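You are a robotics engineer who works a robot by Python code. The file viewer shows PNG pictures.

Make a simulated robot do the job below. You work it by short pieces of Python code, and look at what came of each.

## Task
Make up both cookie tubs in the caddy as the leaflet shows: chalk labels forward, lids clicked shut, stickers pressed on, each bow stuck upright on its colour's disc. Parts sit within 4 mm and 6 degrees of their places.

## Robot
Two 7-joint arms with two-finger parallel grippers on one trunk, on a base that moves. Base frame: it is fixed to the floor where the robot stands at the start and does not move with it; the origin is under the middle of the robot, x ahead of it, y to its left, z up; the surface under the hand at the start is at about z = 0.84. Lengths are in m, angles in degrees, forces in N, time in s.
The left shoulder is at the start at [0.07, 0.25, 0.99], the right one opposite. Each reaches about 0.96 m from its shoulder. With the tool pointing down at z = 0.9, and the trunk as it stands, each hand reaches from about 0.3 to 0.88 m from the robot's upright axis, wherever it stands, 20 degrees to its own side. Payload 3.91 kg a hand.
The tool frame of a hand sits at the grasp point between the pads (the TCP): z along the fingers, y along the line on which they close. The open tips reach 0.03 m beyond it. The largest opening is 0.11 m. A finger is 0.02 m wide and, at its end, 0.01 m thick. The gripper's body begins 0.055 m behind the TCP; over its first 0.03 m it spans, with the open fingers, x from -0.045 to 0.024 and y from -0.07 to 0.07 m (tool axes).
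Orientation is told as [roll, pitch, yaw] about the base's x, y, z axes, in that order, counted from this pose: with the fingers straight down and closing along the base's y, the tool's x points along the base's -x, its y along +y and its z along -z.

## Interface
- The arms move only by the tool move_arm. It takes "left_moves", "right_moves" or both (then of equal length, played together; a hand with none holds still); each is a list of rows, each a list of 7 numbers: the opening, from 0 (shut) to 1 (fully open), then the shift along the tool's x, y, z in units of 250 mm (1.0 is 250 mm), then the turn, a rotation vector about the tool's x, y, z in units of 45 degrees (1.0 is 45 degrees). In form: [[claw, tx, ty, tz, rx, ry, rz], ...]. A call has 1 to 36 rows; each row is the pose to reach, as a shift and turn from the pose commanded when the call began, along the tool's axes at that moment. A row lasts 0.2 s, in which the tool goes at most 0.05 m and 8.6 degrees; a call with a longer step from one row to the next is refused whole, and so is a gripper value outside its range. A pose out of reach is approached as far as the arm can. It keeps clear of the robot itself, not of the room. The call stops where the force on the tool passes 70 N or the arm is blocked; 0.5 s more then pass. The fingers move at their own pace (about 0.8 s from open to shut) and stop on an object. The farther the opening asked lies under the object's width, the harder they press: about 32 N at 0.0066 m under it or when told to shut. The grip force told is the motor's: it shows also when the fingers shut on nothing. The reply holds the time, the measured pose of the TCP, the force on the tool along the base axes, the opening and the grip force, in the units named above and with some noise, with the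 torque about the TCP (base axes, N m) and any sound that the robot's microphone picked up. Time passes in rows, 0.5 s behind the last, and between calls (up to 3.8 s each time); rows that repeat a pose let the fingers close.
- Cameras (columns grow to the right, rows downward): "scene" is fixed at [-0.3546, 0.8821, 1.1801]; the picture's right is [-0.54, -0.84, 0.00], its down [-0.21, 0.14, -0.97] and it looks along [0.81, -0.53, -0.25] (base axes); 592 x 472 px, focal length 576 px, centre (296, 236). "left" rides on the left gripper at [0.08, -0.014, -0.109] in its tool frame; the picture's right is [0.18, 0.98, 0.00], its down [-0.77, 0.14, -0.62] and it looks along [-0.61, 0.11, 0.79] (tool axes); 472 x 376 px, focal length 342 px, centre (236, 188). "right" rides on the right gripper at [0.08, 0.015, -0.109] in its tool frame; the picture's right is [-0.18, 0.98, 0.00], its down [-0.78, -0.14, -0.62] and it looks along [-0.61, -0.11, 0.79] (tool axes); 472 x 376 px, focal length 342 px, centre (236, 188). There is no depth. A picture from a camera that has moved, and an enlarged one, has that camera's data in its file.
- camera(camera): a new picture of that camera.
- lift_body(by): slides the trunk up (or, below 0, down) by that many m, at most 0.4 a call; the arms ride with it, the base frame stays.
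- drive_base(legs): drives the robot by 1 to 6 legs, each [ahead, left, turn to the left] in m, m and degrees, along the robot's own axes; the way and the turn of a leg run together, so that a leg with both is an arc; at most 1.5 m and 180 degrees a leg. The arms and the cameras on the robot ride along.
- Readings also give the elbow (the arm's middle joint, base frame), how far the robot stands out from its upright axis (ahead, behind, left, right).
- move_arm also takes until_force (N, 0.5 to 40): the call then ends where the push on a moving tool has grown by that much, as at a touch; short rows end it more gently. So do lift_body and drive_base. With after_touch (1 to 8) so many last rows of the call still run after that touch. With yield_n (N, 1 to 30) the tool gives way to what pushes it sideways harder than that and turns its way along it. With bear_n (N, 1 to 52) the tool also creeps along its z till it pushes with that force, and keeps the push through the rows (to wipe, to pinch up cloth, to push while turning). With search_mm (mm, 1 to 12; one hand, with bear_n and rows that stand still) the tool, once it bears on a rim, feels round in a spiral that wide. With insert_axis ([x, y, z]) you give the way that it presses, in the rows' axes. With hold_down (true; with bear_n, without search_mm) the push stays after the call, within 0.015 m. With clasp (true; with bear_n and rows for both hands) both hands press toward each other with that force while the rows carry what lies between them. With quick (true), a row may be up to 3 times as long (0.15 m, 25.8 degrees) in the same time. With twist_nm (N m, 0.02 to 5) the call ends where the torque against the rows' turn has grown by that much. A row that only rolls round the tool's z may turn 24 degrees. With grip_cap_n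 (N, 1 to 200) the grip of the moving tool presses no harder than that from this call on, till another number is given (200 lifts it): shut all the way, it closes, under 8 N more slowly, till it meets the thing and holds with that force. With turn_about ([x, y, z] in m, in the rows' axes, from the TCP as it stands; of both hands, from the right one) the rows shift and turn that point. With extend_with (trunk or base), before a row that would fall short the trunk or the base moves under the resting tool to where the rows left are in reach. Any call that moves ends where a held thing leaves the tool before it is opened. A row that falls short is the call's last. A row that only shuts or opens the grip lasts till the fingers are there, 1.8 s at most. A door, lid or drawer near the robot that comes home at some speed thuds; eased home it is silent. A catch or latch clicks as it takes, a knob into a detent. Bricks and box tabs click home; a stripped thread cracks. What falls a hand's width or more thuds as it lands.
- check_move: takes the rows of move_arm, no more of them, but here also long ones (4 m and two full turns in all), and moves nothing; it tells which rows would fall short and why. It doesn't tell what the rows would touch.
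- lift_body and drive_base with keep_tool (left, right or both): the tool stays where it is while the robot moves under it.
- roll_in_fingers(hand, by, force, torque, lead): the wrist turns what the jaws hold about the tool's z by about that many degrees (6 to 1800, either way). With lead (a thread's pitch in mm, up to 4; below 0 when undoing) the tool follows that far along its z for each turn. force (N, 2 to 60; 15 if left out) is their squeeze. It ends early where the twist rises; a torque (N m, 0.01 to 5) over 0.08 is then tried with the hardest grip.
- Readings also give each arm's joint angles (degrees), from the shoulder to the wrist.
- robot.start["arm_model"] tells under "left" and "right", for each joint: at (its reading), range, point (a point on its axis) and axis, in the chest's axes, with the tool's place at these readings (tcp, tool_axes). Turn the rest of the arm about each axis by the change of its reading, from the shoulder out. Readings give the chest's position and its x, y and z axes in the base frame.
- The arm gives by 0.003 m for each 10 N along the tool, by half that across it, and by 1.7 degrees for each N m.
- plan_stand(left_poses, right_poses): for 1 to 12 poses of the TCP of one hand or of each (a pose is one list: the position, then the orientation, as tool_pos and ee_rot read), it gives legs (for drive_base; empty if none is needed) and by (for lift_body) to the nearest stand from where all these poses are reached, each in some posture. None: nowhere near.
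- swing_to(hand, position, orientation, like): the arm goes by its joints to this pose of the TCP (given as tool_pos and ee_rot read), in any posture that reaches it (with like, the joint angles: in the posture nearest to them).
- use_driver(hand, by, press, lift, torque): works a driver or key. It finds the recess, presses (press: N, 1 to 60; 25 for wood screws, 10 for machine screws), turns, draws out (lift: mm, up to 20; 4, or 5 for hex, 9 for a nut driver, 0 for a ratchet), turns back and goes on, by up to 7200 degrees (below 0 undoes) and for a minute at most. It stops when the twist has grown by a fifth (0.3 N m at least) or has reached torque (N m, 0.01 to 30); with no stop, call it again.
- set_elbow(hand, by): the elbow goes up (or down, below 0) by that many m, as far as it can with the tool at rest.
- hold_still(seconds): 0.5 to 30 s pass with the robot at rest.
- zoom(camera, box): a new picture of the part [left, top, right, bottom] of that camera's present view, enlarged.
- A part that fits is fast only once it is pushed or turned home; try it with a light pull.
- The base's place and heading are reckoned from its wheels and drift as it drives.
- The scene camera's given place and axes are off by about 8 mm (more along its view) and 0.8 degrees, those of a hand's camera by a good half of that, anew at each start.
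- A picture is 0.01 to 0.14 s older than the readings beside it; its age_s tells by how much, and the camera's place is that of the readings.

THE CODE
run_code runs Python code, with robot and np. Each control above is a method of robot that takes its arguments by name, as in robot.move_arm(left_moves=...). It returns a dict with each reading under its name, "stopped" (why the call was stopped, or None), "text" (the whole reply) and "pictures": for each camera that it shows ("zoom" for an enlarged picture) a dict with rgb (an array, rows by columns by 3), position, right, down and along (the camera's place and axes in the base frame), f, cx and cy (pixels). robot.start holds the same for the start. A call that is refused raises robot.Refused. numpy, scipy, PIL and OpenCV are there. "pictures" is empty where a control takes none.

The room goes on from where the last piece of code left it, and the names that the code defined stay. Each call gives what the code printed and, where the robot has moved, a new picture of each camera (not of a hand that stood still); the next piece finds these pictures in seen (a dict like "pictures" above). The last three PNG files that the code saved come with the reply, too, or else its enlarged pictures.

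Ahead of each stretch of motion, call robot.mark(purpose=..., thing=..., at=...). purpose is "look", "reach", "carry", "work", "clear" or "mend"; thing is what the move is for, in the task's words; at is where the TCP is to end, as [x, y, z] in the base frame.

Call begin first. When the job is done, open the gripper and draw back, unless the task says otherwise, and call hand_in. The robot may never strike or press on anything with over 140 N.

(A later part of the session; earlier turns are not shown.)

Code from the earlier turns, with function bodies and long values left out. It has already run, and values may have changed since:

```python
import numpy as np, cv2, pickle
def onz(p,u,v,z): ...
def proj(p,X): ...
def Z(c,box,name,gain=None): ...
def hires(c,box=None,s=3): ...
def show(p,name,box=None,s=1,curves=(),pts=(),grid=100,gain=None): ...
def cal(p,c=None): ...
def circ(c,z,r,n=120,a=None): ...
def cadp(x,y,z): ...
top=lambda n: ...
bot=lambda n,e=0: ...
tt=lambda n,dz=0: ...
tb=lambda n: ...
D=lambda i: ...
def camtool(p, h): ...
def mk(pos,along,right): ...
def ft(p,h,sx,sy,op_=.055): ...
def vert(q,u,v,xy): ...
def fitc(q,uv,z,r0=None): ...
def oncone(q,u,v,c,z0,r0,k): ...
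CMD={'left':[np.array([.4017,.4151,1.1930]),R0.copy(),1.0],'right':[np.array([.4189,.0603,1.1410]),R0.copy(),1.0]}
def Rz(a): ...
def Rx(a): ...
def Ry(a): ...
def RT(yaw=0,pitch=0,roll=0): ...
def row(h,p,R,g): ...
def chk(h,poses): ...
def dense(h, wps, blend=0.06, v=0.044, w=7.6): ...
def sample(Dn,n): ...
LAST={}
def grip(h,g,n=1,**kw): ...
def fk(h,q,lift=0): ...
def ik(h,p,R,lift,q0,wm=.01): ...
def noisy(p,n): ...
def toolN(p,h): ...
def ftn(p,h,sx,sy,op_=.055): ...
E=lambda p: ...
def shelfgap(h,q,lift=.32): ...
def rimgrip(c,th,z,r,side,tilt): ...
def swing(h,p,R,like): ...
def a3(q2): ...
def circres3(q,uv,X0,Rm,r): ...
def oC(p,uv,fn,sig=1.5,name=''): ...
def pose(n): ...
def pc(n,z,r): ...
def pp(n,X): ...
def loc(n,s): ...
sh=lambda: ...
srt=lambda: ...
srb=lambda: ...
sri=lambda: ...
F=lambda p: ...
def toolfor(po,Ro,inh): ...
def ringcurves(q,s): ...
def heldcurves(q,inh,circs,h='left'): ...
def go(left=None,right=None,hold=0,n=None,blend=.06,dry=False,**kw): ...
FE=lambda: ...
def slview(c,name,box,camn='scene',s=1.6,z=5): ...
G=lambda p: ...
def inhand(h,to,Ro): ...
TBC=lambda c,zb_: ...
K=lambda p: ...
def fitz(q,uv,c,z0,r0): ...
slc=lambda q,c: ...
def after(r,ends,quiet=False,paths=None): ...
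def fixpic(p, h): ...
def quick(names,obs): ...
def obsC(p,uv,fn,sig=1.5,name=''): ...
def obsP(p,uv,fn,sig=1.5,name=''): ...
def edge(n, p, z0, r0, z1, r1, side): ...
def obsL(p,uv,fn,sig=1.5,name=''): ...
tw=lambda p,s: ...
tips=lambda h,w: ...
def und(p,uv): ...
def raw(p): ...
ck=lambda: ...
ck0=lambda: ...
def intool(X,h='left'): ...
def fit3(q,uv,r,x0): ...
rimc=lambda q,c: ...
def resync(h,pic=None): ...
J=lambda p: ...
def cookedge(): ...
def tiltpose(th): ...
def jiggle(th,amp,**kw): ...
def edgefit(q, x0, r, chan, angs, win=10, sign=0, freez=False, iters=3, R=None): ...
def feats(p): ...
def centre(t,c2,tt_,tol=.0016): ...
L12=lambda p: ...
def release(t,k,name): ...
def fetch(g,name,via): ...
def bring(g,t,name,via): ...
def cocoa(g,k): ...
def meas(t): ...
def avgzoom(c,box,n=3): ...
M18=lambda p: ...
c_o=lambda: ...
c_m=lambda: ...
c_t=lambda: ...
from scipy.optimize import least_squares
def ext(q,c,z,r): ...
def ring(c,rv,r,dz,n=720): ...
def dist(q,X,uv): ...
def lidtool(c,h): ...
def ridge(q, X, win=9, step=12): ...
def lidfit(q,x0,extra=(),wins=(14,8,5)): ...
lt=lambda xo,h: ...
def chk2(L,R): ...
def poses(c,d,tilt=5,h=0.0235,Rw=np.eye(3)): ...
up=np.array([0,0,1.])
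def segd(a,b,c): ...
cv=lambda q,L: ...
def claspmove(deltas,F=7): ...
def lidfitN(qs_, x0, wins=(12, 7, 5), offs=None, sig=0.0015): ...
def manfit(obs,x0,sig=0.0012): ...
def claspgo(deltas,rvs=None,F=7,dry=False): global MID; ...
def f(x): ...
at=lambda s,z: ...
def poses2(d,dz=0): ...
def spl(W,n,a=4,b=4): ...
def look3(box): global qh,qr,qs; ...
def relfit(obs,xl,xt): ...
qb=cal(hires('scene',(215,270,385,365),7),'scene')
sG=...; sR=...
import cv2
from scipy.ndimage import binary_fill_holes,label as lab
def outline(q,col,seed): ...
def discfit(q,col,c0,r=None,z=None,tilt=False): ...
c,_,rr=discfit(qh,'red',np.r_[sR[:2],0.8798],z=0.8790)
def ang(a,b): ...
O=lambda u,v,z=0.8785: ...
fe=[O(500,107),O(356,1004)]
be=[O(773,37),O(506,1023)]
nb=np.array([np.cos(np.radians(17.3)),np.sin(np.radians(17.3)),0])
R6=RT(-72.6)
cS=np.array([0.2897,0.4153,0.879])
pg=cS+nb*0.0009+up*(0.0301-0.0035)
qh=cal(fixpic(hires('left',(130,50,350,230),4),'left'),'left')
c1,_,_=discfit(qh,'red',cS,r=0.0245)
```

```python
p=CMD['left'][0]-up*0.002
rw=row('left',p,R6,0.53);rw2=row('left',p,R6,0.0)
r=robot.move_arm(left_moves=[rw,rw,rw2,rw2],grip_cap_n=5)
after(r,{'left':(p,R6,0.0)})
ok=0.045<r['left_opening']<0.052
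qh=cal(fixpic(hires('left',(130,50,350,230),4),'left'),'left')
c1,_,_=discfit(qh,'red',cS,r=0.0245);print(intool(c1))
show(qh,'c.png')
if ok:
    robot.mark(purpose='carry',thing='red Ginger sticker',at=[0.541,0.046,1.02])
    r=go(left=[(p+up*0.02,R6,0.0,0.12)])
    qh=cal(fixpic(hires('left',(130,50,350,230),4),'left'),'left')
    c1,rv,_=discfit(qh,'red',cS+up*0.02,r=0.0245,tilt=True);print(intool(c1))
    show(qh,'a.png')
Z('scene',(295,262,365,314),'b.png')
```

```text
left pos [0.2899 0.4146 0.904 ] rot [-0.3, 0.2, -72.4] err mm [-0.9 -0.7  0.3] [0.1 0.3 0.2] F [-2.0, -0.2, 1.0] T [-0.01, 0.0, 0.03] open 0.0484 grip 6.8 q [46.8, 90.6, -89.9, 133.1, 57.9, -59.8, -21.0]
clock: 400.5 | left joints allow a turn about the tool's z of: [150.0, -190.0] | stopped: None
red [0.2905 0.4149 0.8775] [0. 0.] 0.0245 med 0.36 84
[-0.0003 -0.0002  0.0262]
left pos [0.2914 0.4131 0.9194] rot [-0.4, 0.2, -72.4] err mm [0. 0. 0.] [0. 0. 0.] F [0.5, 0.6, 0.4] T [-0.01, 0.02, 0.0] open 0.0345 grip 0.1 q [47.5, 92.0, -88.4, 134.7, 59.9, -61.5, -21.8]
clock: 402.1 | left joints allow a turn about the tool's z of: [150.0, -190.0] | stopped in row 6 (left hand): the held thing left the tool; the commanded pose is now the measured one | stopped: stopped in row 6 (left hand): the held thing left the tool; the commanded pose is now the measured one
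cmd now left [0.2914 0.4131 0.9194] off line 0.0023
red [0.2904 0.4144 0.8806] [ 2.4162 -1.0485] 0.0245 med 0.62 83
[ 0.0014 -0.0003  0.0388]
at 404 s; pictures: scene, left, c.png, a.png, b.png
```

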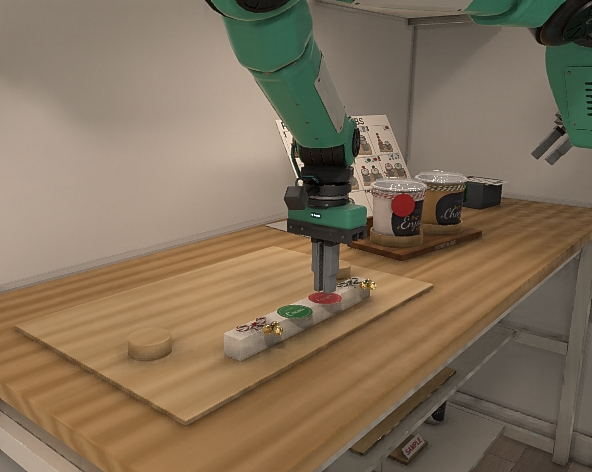

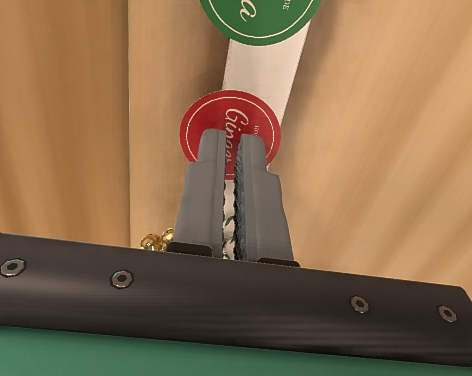

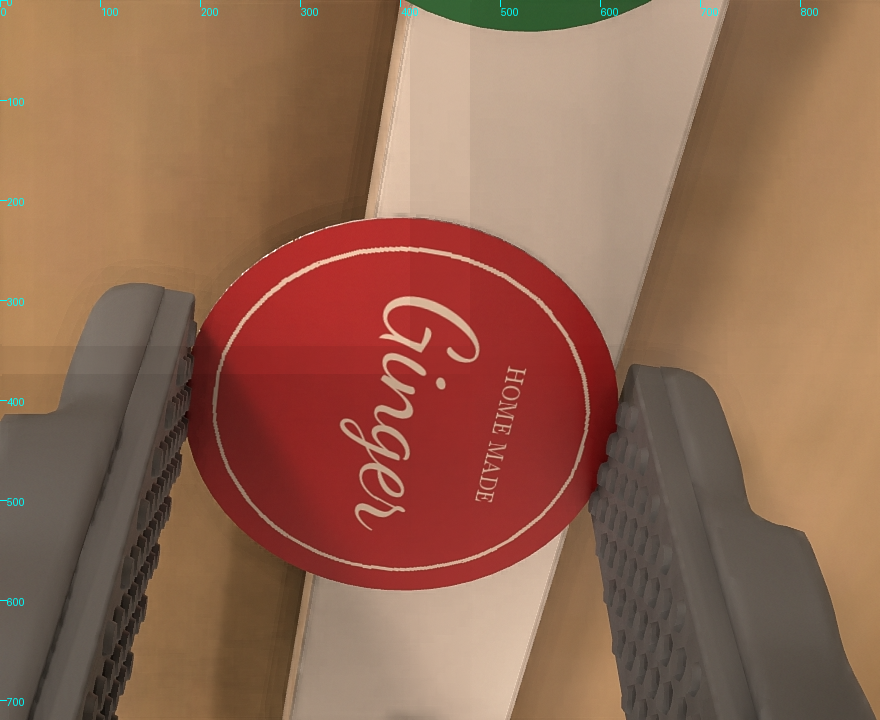

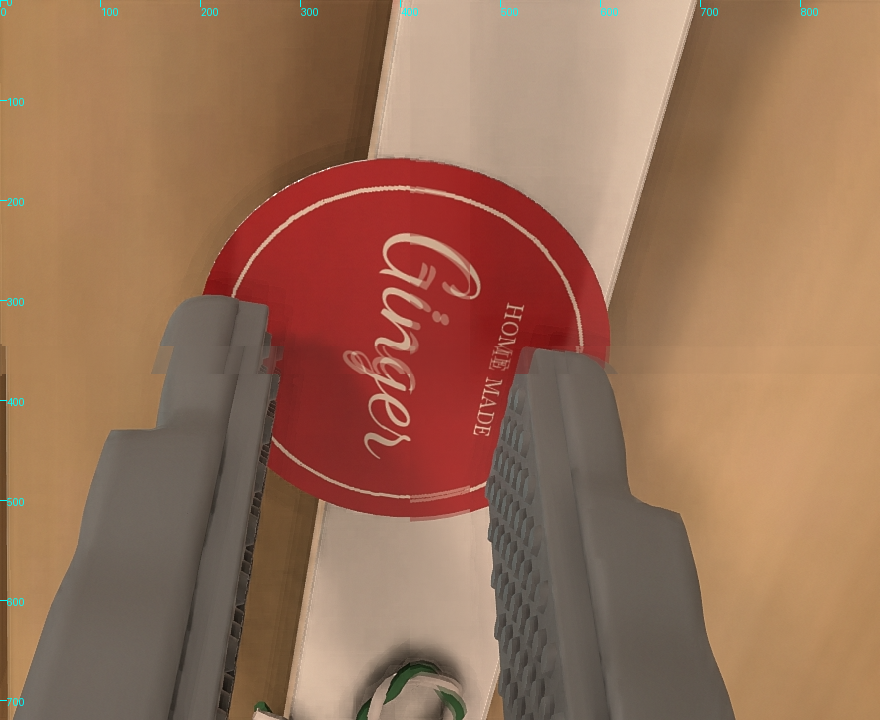

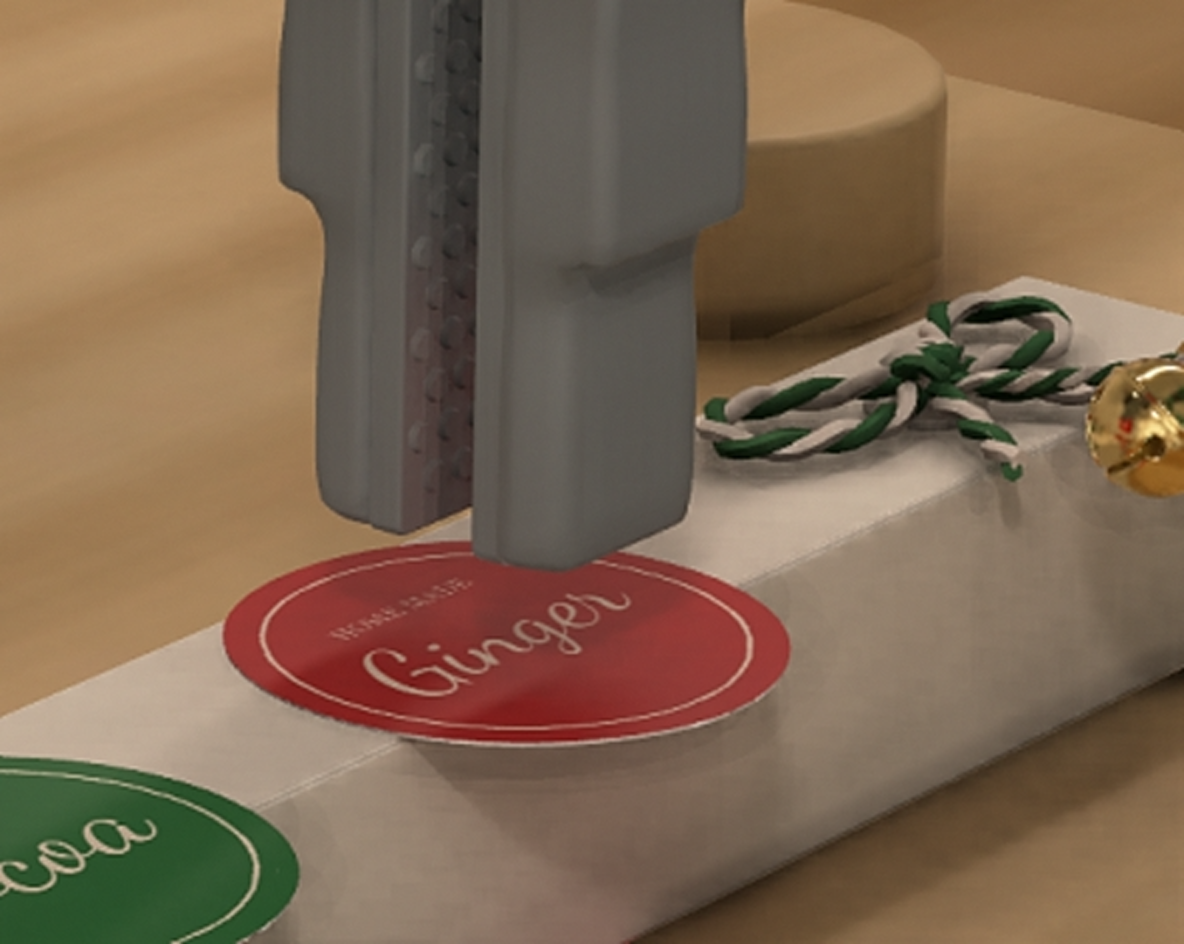

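```python
robot.mark(purpose='mend',thing='red Ginger sticker',at=[0.290,0.415,0.903])
CMD['left'][0]=np.array([0.2906,0.4146,0.9185])
r=grip('left',0.54,1,grip_cap_n=24)
assert r['left_opening']>0.057
qh=cal(fixpic(hires('left',(130,50,350,230),4),'left'),'left')
c1,_,_=discfit(qh,'red',cS,r=0.0245);print(intool(c1))
pg=c1+up*0.0255
r=go(left=[(pg,R6,0.54,0.15)])
rw2=row('left',pg,R6,0.0)
r=robot.move_arm(left_moves=[rw2,rw2,rw2,rw2],grip_cap_n=24)
after(r,{'left':(pg,R6,0.0)})
qh=cal(fixpic(hires('left',(130,50,350,230),4),'left'),'left')
c1,_,_=discfit(qh,'red',cS,r=0.0245);print(intool(c1))
show(qh,'c.png')
Z('scene',(295,270,365,322),'b.png')
```

```text
left pos [0.2911 0.413  0.9202] rot [-0.3, 0.3, -72.3] err mm [ 0.5 -1.6  1.7] [ 0.1 -0.1  0.1] F [-0.6, -0.1, -0.4] T [-0.01, 0.04, -0.04] open 0.0592 grip 0.0 q [47.3, 92.0, -88.3, 134.8, 59.6, -61.5, -21.6]
clock: 404.5 | left joints allow a turn about the tool's z of: [150.0, -190.0] | stopped: None
red [0.2905 0.4139 0.8781] [0. 0.] 0.0245 med 0.26 84
[ 0.0002 -0.      0.0411]
left pos [0.2905 0.4142 0.9041] rot [-0.1, -0.2, -72.4] err mm [0.  0.3 0.5] [-0.2  0.   0.2] F [-0.2, -0.8, -0.7] T [0.02, -0.02, 0.01] open 0.0592 grip 0.0 q [45.9, 90.8, -89.3, 133.2, 57.6, -59.3, -21.0]
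clock: 405.8 | left joints allow a turn about the tool's z of: [150.0, -190.0] | stopped: None
left pos [0.2903 0.4137 0.9039] rot [0.2, 0.2, -72.3] err mm [-0.2 -0.2  0.3] [ 0.3 -0.1  0.3] F [0.7, 0.8, -0.2] T [0.03, -0.01, 0.0] open 0.0479 grip 22.9 q [45.8, 90.7, -89.3, 133.4, 57.0, -59.6, -20.4]
clock: 407.2 | left joints allow a turn about the tool's z of: [150.0, -190.0] | stopped: None
red [0.2903 0.4135 0.8781] [0. 0.] 0.0245 med 0.34 84
[-0.0003 -0.0002  0.0255]
at 407 s; pictures: scene, left, c.png, b.png
```

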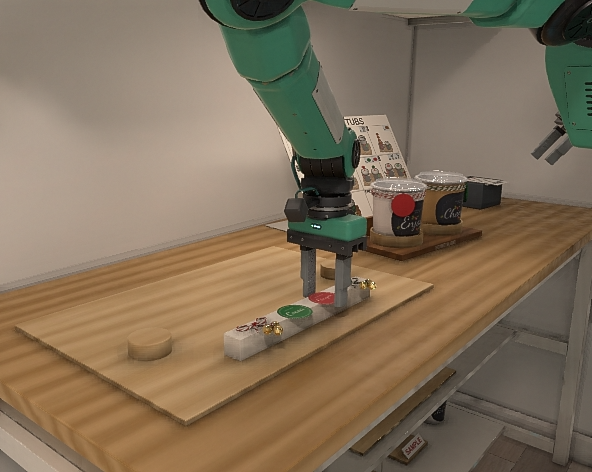

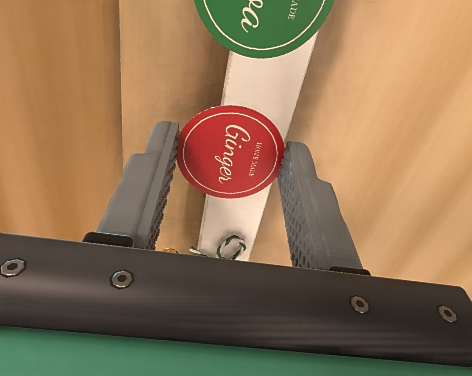

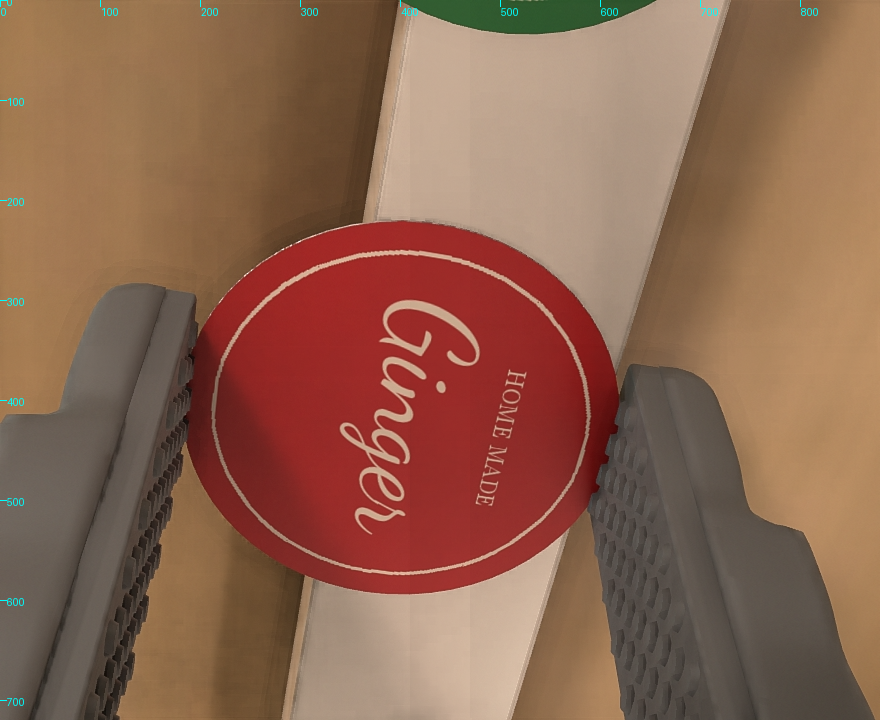

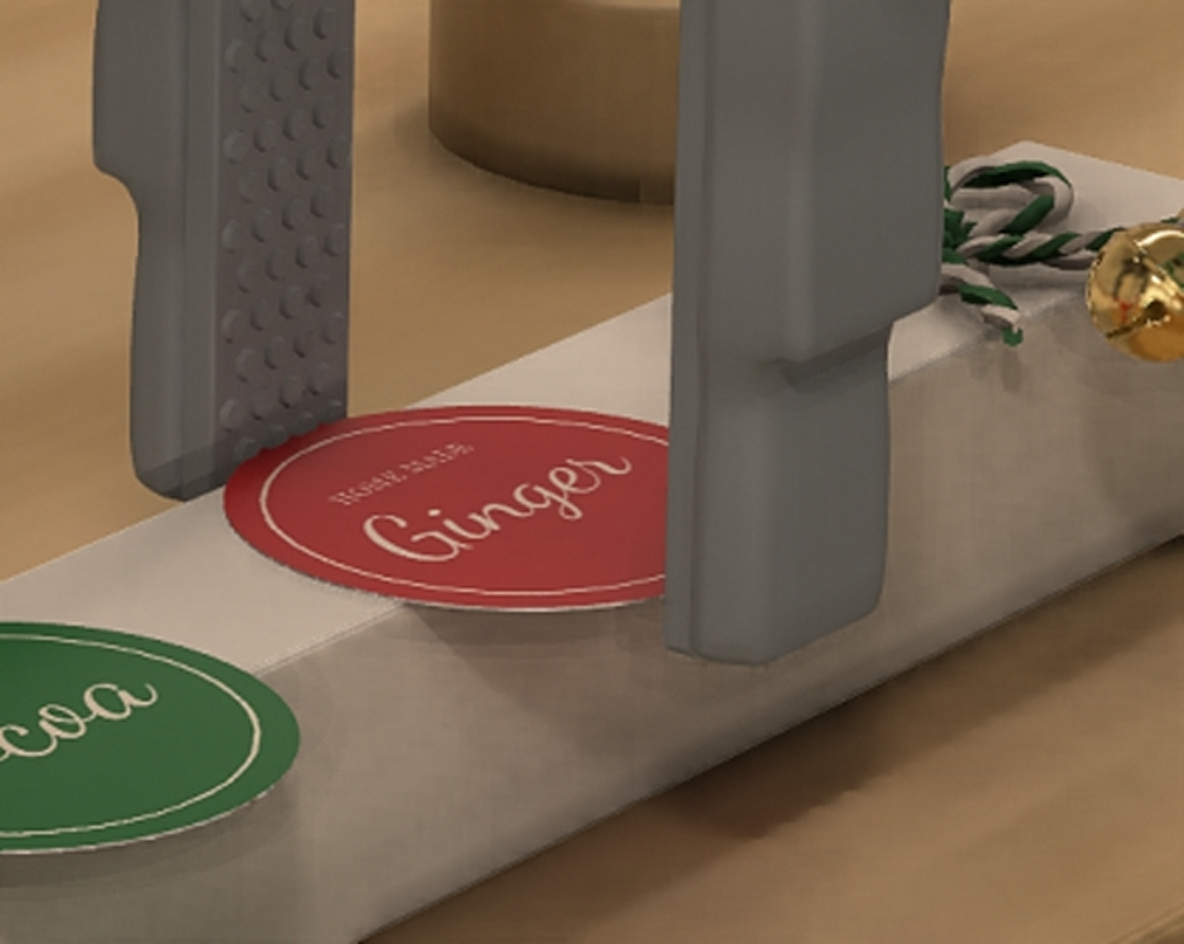

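```python
robot.mark(purpose='work',thing='red Ginger sticker',at=list(pg+up*0.01))
r=go(left=[(pg+up*0.0025,R6,0.0,0.025)],hold=3)
print(r.get('left_mean force'))
qh=cal(fixpic(hires('left',(130,50,350,230),4),'left'),'left')
c1,rv,_=discfit(qh,'red',cS,r=0.0245);print(intool(c1))
show(qh,'c.png')
Z('scene',(295,270,365,322),'b.png')
```

```text
left pos [0.2908 0.4154 0.9085] rot [-0.1, 0.0, -72.3] err mm [0.3 1.5 2.4] [-0.   0.1  0.3] F [-3.4, 1.8, 7.6] T [-0.03, -0.07, -0.05] open 0.0163 grip 10.7 q [46.1, 91.2, -88.8, 133.6, 58.2, -59.9, -21.2]
clock: 409.2 | left joints allow a turn about the tool's z of: [150.0, -190.0] | stopped: None
[-2.46, 0.49, 11.35]
red [0.2904 0.413  0.8762] [0. 0.] 0.0245 med 27.28 82
[-0.0008 -0.0003  0.0299]
at 409 s; pictures: scene, left, c.png, b.png
```

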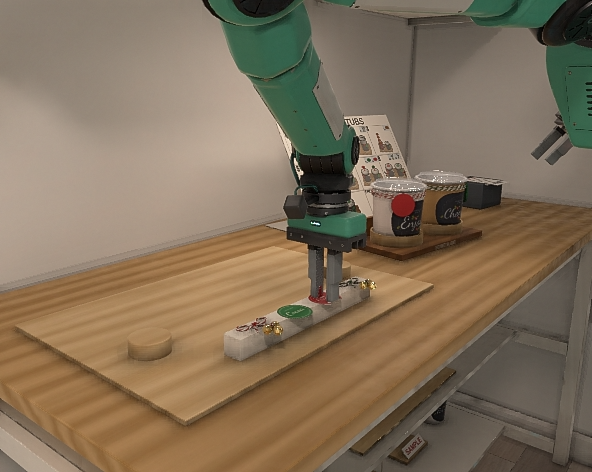

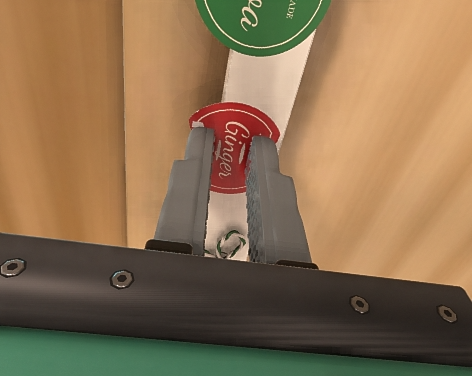

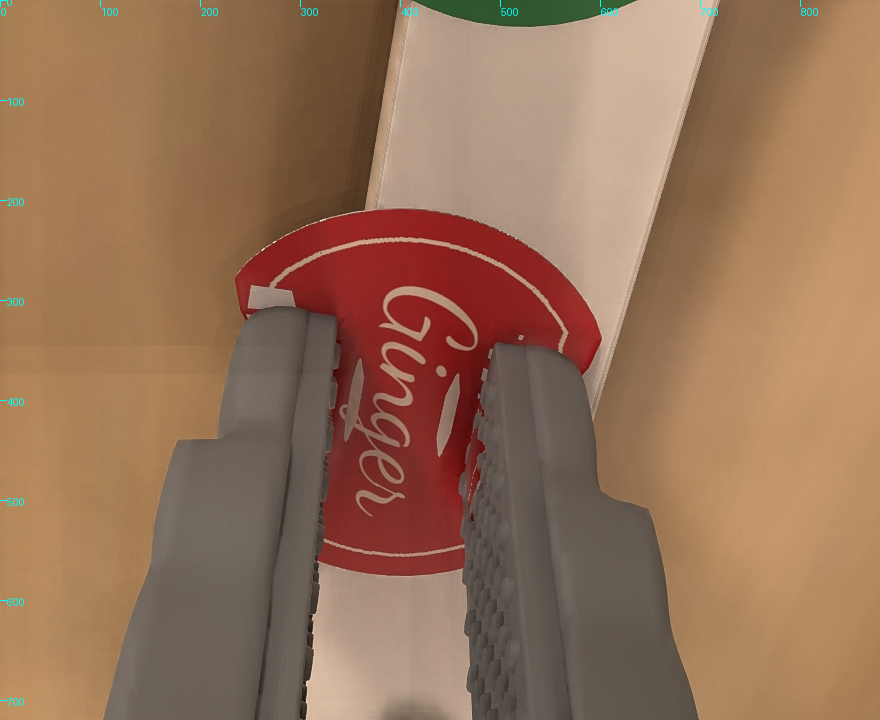

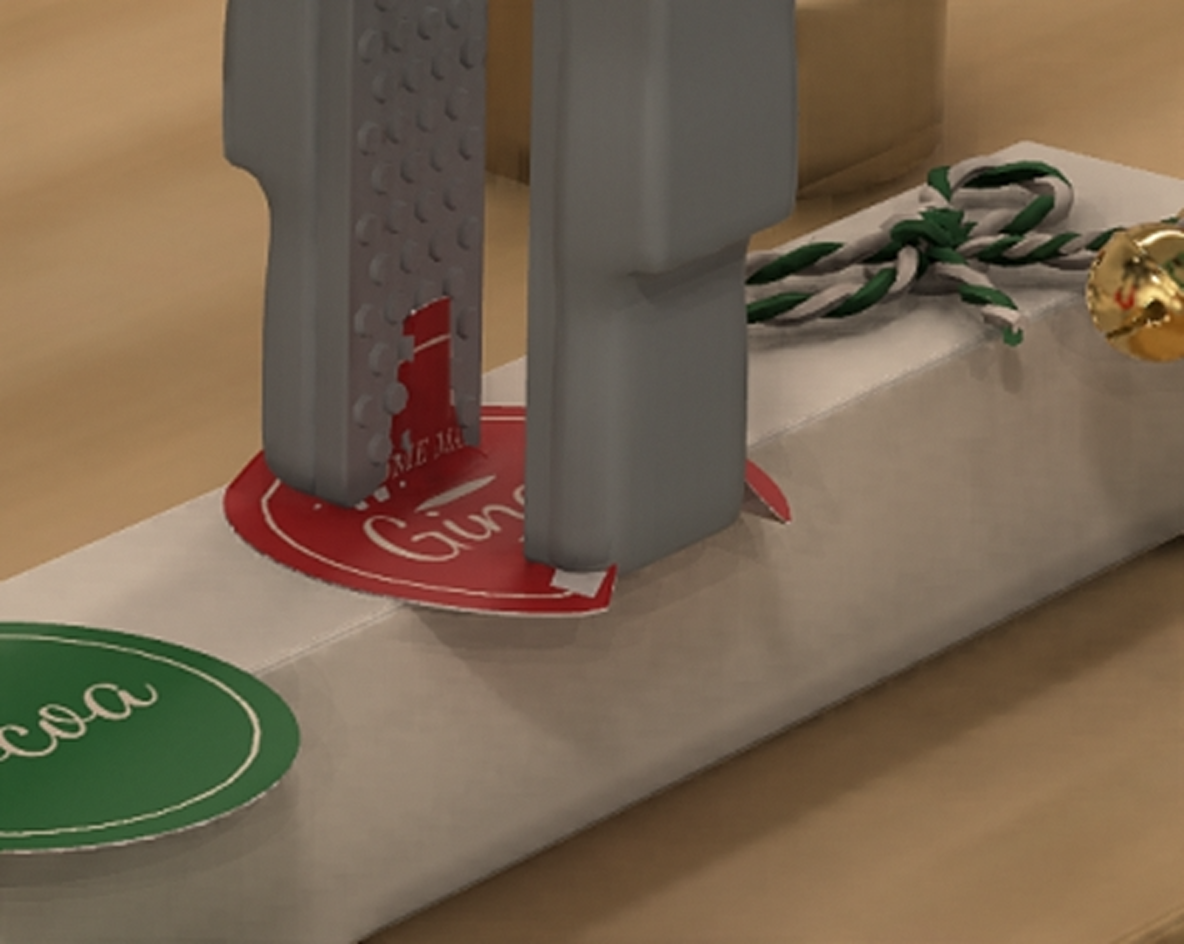

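```python
q1=hires('scene',(305,280,345,310),28);show(q1,'a.png')
q2=hires('left',(180,90,290,200),9);show(q2,'b.png')
q3=hires('scene',(273,300,318,325),24);show(q3,'c.png')
```

```text
at 409 s; pictures: a.png, b.png, c.png
```

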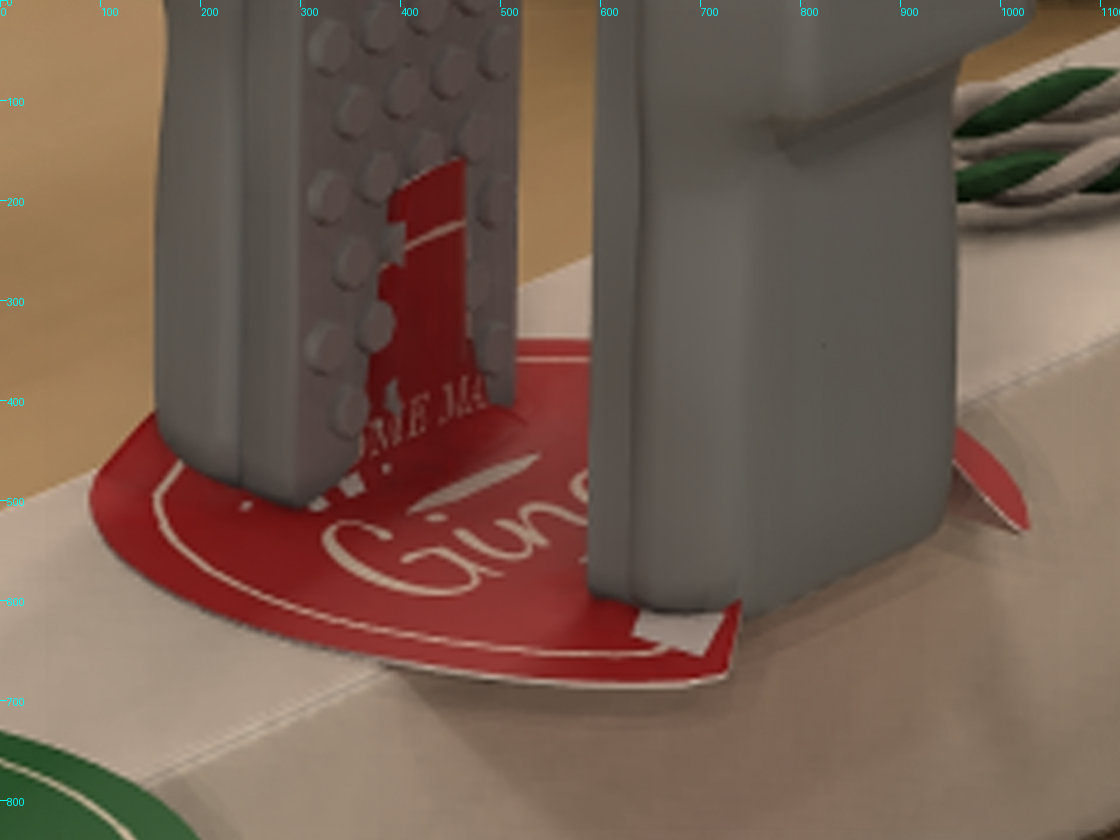

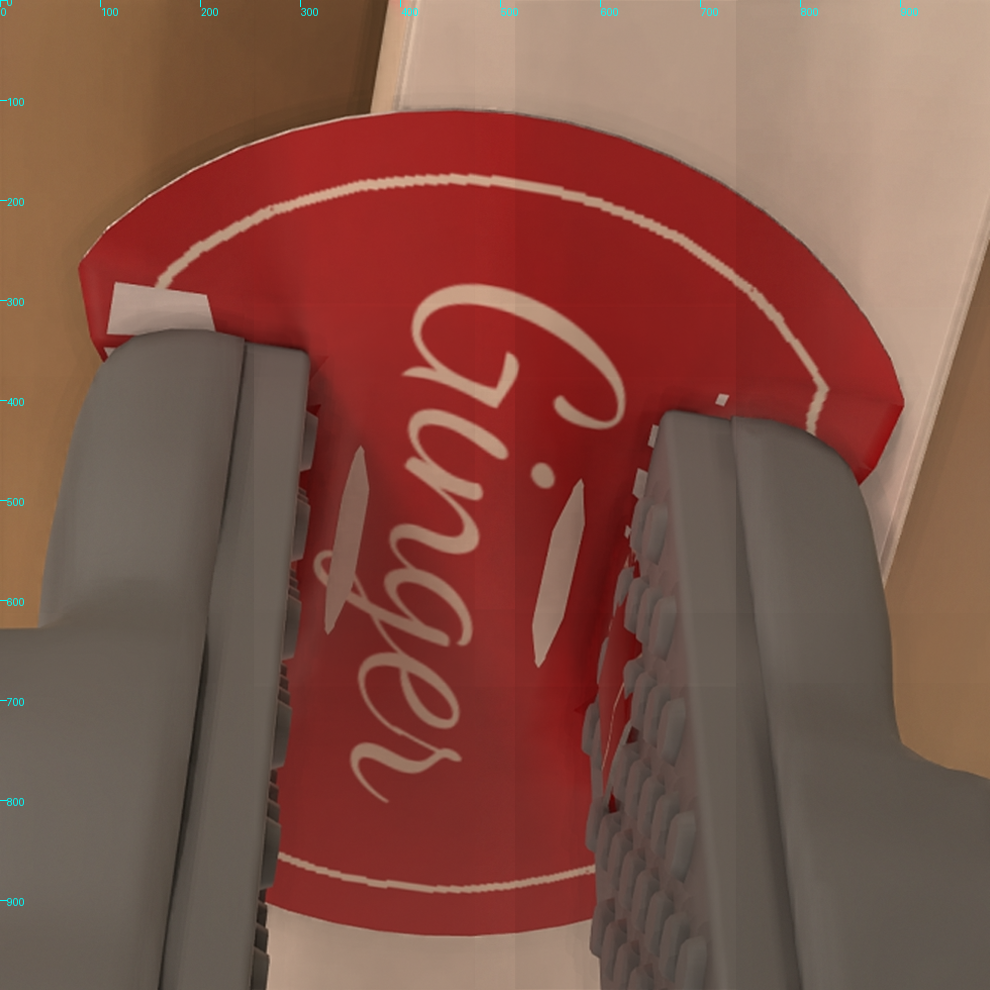

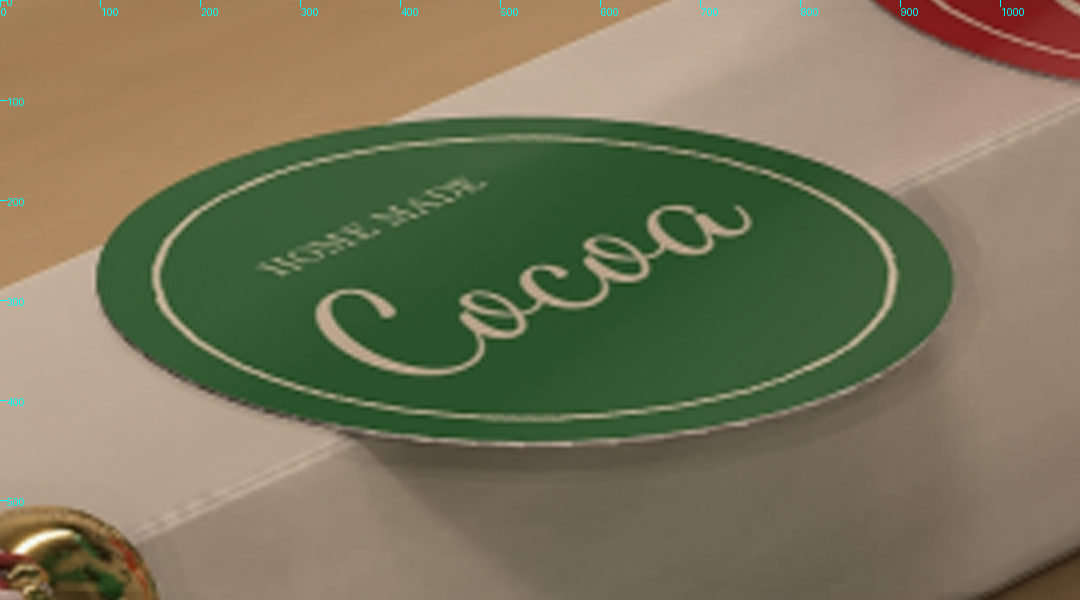

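```python
p=CMD['left'][0].copy()
r=go(left=[(p+up*0.0075,R6,0.0,0.025)],hold=2)
print(r.get('left_mean force'))
q1=hires('scene',(305,275,345,305),28);show(q1,'a.png')
q2=hires('left',(180,90,290,200),9);show(q2,'b.png')
```

```text
left pos [0.2882 0.4147 0.9165] rot [0.0, -0.2, -72.3] err mm [-2.3  0.8  2.9] [-0.2 -0.1  0.3] F [-4.3, -0.1, 5.0] T [-0.06, 0.1, 0.02] open 0.0034 grip 27.0 q [46.3, 92.0, -88.2, 134.5, 58.8, -60.3, -21.3]
clock: 411.5 | left joints allow a turn about the tool's z of: [150.0, -190.0] | stopped: None
[-3.21, -0.91, 5.67]
at 412 s; pictures: scene, left, a.png, b.png
```

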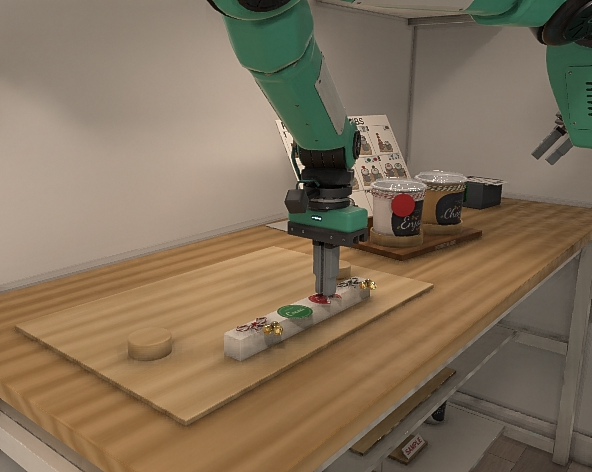

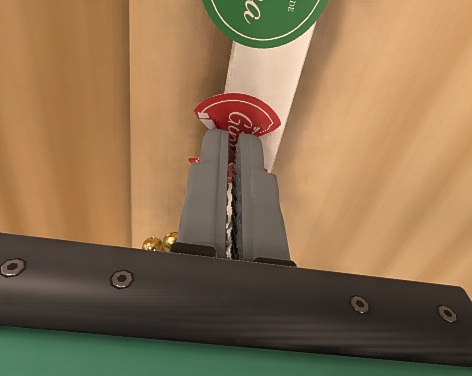

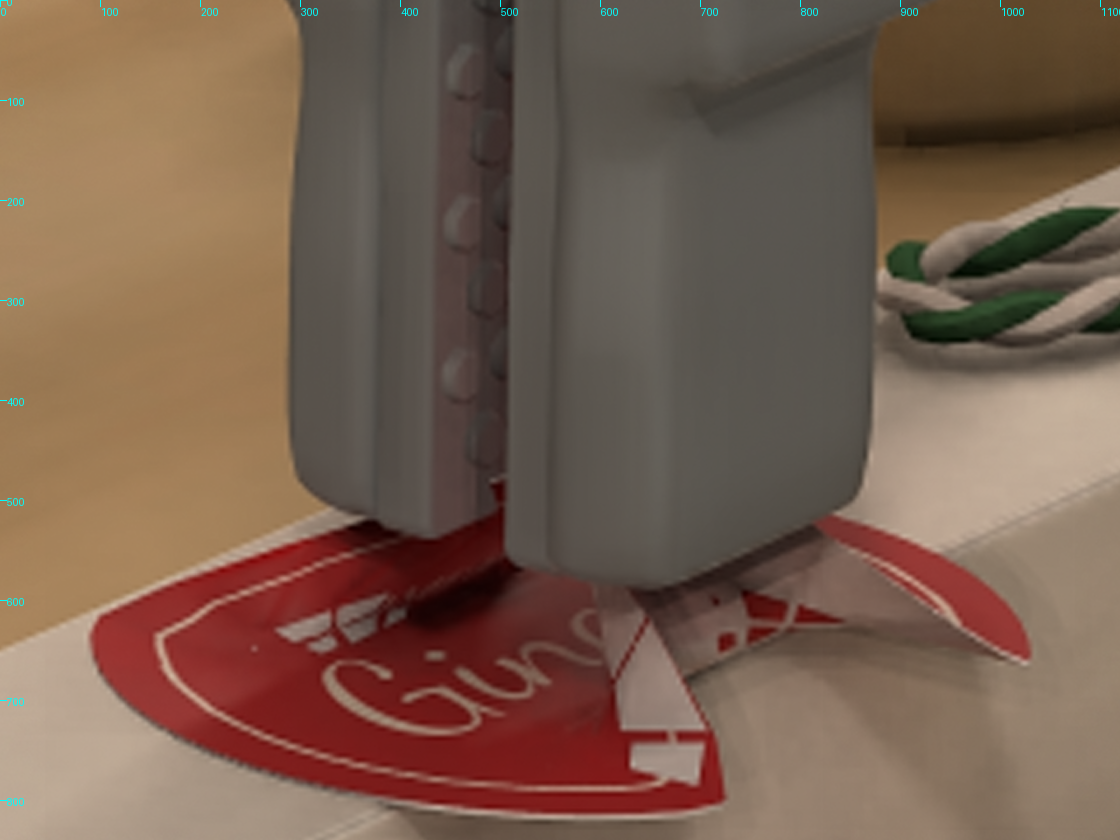

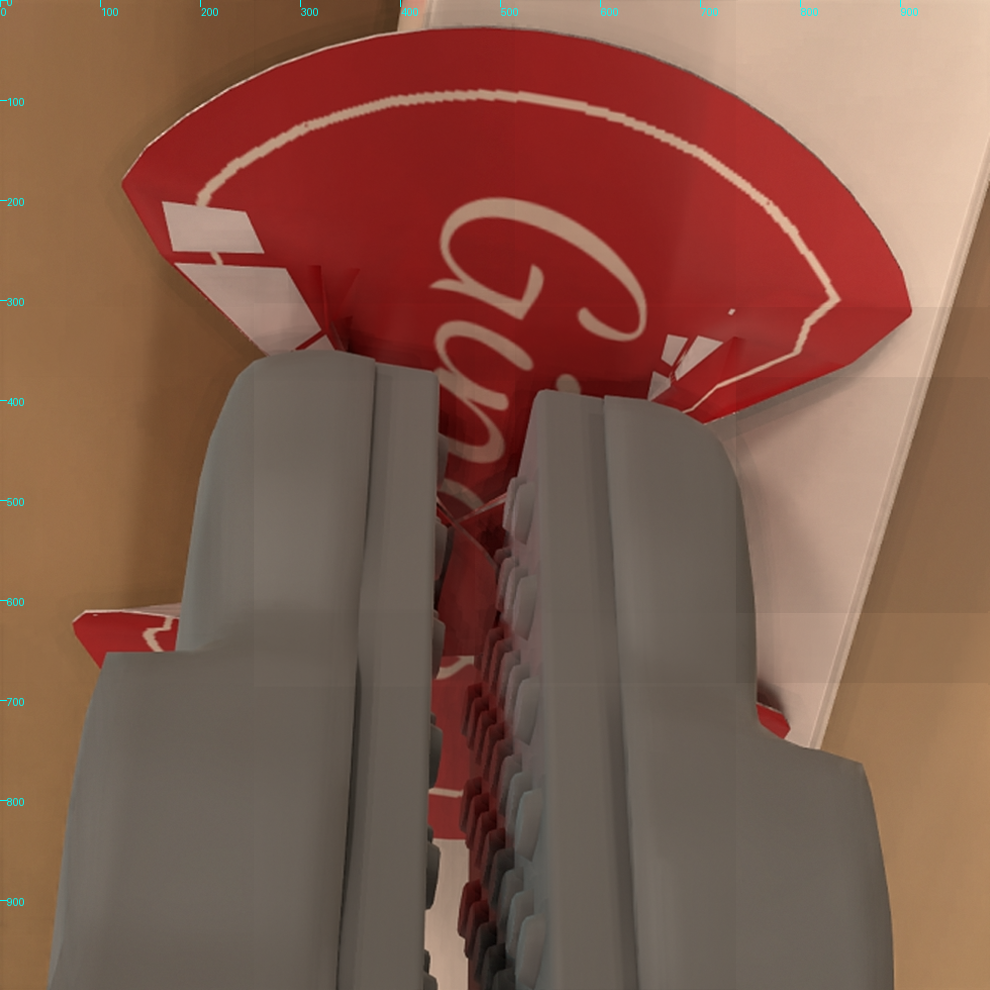

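```python
robot.mark(purpose='mend',thing='red Ginger sticker',at=[0.29,0.414,0.935])
p=CMD['left'][0].copy()
rows=[row('left',p+up*z,R6,g) for z,g in ((0.001,0.08),(0.002,0.16),(0.004,0.28),(0.008,0.42),(0.014,0.55),(0.02,0.6),(0.022,0.6))]
r=robot.move_arm(left_moves=rows);after(r,{'left':(p+up*0.022,R6,0.6)})
q1=hires('scene',(303,280,348,310),24);show(q1,'a.png')
qh=cal(fixpic(hires('left',(160,60,300,180),7),'left'),'left');show(qh,'b.png')
c1,rv,_=discfit(qh,'red',cS,r=0.0245);print(intool(c1))
```

```text
left pos [0.2911 0.4149 0.937 ] rot [0.0, 0.1, -72.4] err mm [0.6 1.  1.4] [0.1 0.  0.2] F [-0.1, -0.3, -0.1] T [0.03, 0.01, -0.06] open 0.0658 grip 0.0 q [47.5, 93.7, -86.2, 136.4, 61.6, -62.5, -22.6]
clock: 413.3 | left joints allow a turn about the tool's z of: [150.0, -190.0] | stopped: None
red [0.2901 0.4134 0.8784] [0. 0.] 0.0245 med 0.26 81
[-0.0006 -0.0007  0.0574]
at 413 s; pictures: scene, left, a.png, b.png
```

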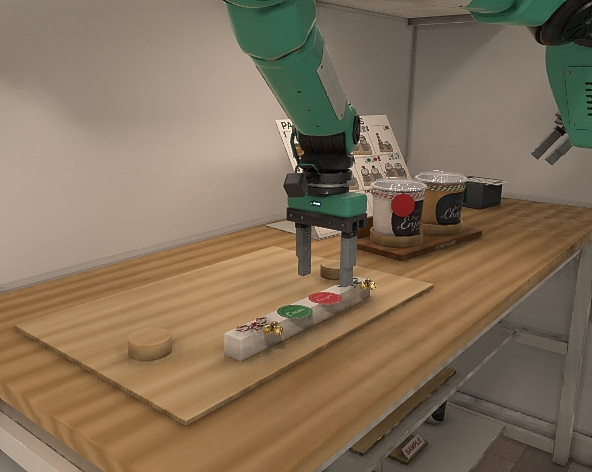

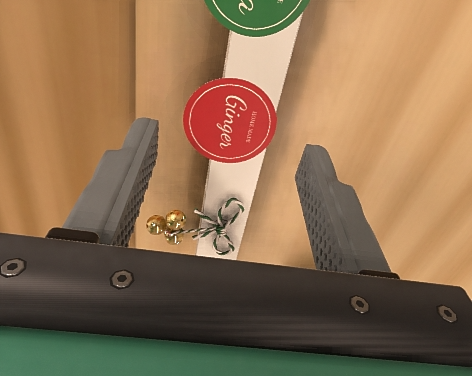

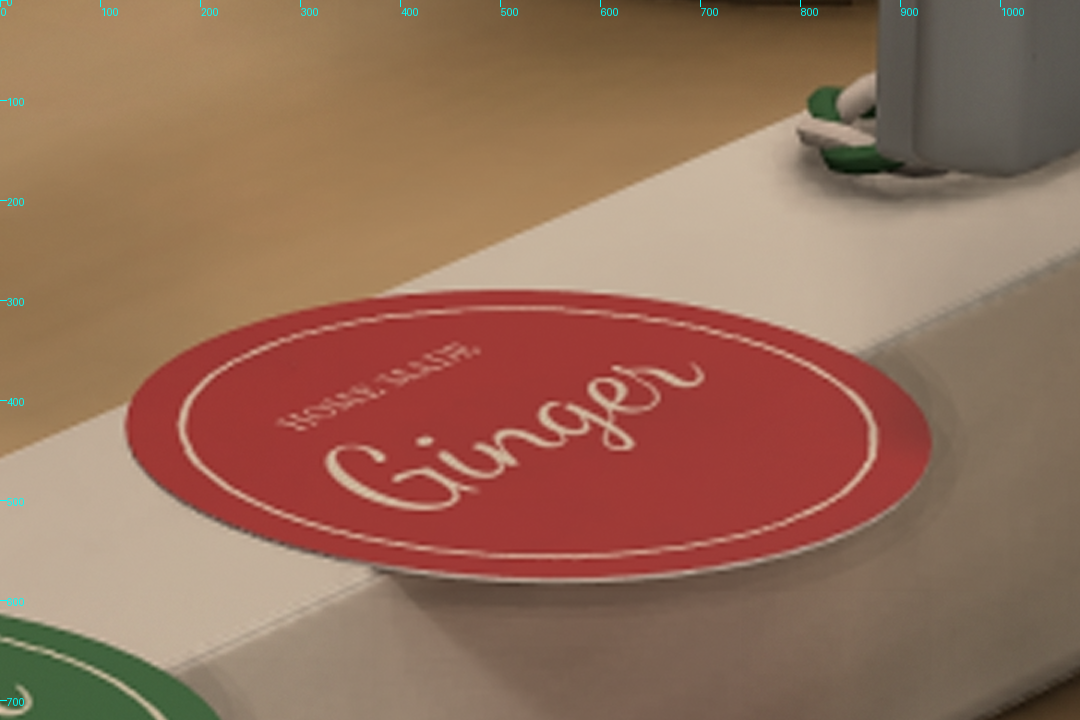

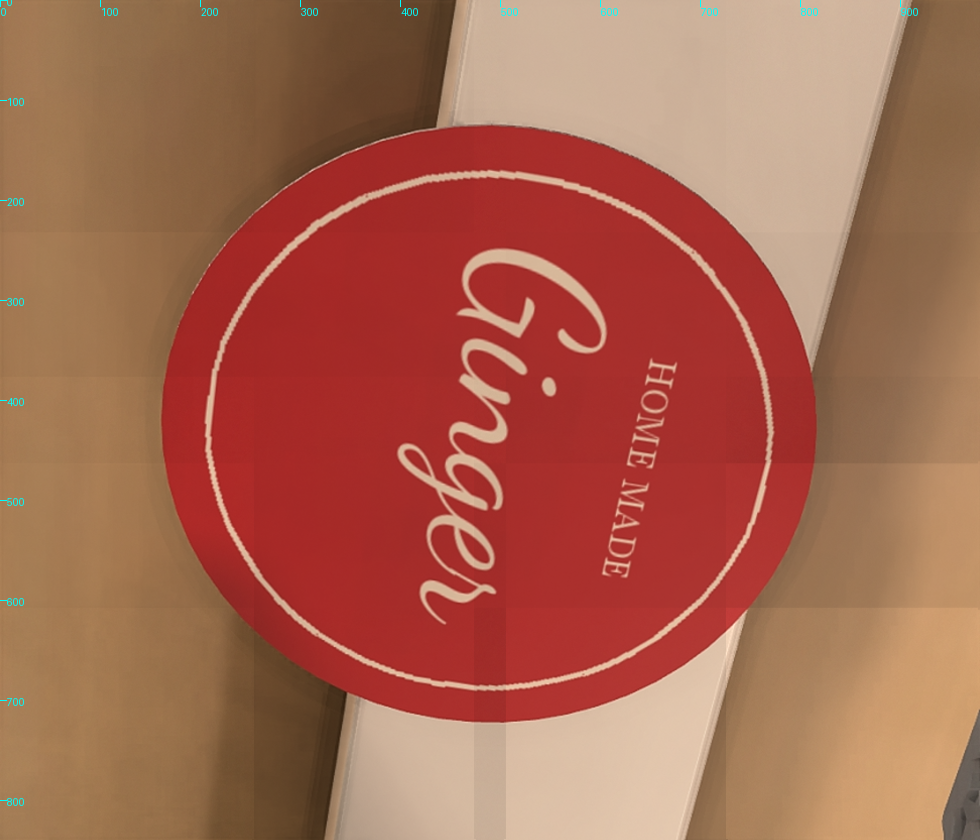

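```python
def Rst(az,gam):
    n_=np.array([np.cos(np.radians(az)),np.sin(np.radians(az)),0]);g=np.radians(gam)
    e=-np.cos(g)*n_+np.sin(g)*up;y=np.sin(g)*n_+np.cos(g)*up;z=-e
    return np.c_[np.cross(y,z),y,z]
print(np.round(Rst(17.4,90)-R6,3).max())
nb=np.array([np.cos(np.radians(17.4)),np.sin(np.radians(17.4)),0])
cSr=np.array([0.2901,0.4136,0.8784]);cSg=cSr+np.array([-0.0210,0.0662,0])
def stp(c,az,gam,s=0.006):
    R_=Rst(az,gam);n_=np.array([np.cos(np.radians(az)),np.sin(np.radians(az)),0])
    return c-0.008*n_-R_[:,2]*(0.0301+s),R_
for gam in (60,50,45,35):
  for c,tt in ((cSr,[0.5405,0.046,0.990]),(cSg,[0.567,-0.109,0.990])):
    p,R_=stp(c,17.4,gam);p2,R2_=stp(np.array(tt),9.84,gam);p3,R3_=stp(np.array(tt),9.84,60)
    print(gam,np.round(p,3),chk('left',[(p-R_[:,2]*0.03,R_),(p,R_),(p+up*0.05,R_),(p2+up*0.06,R2_),(p3,R3_)]))
    print('   ',np.round(ik('left',p,R_,0.32,np.array(LAST['left_joint angles']))[0]))
```

```text
0.0
60 [0.265 0.406 0.91 ] left hand would fall short: row 1, 3, 4, 5 (row 1: joint 4 at its end (1 is at the shoulder); short by 0.022 m and 16.0 degrees; another posture of the arm reaches the last pose; with extend_with the robot looks for a place from which the rows are in reach)
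    [  1.  92. -67. 142.  -6. -59.  20.]
60 [0.244 0.472 0.91 ] left hand would fall short: row 3, 4, 5 (row 3: joint 4 at its end (1 is at the shoulder); short by 0.004 m and 0.0 degrees; another posture of the arm reaches the last pose; with extend_with the robot looks for a place from which the rows are in reach)
    [ -1. 102. -73. 138. -16. -47.  32.]
50 [0.26  0.404 0.906] left hand would fall short: row 1, 2, 3, 4, 5 (row 1: joint 4 at its end (1 is at the shoulder); short by 0.032 m and 24.0 degrees; another posture of the arm reaches the last pose; with extend_with the robot looks for a place from which the rows are in reach)
    [ -3.  89. -71. 141. -25. -66.  28.]
50 [0.239 0.47  0.906] left hand would fall short: row 4, 5 (row 4: joint 4 at its end (1 is at the shoulder); short by 0.667 m and 7.0 degrees; another posture of the arm reaches the last pose; with extend_with the robot looks for a place from which the rows are in reach)
    [ -4.  99. -76. 137. -34. -57.  42.]
45 [0.258 0.404 0.904] left hand would fall short: row 1, 2, 3, 4, 5 (row 1: joint 4 at its end (1 is at the shoulder); short by 0.036 m and 28.0 degrees; another posture of the arm reaches the last pose; with extend_with the robot looks for a place from which the rows are in reach)
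    [ -5.  87. -72. 140. -33. -70.  31.]
45 [0.237 0.47  0.904] left hand would fall short: row 4, 5 (row 4: joint 4 at its end (1 is at the shoulder); short by 0.659 m and 7.0 degrees; another posture of the arm reaches the last pose; with extend_with the robot looks for a place from which the rows are in reach)
    [ -5.  97. -78. 136. -41. -62.  45.]
35 [0.254 0.402 0.899] left hand would fall short: row 1, 2, 3, 4, 5 (row 1: joint 4 at its end (1 is at the shoulder); short by 0.045 m and 37.0 degrees; another posture of the arm reaches the last pose; with extend_with the robot looks for a place from which the rows are in reach)
    [-10.  82. -72. 137. -47. -77.  35.]
35 [0.233 0.469 0.899] left hand would fall short: row 4, 5 (row 4: joint 4 at its end (1 is at the shoulder); short by 0.629 m and 7.0 degrees; another posture of the arm reaches the last pose; with extend_with the robot looks for a place from which the rows are in reach)
    [ -8.  92. -79. 132. -52. -73.  48.]
at 413 s; pictures: scene
```

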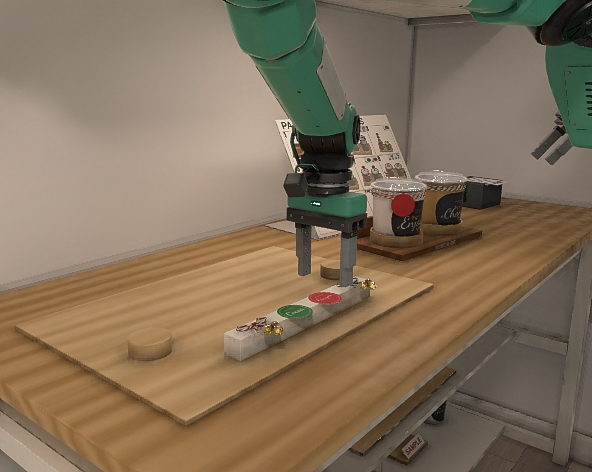

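```python
qg=cal(fixpic(hires('left',(135,180,255,270),9),'left'),'left');show(qg,'a.png')
qsr=cal(hires('scene',(230,312,290,342),19),'scene');show(qsr,'b.png')
qsg=cal(hires('scene',(330,272,382,298),22),'scene');show(qsg,'c.png')
```

```text
at 413 s; pictures: a.png, b.png, c.png
```

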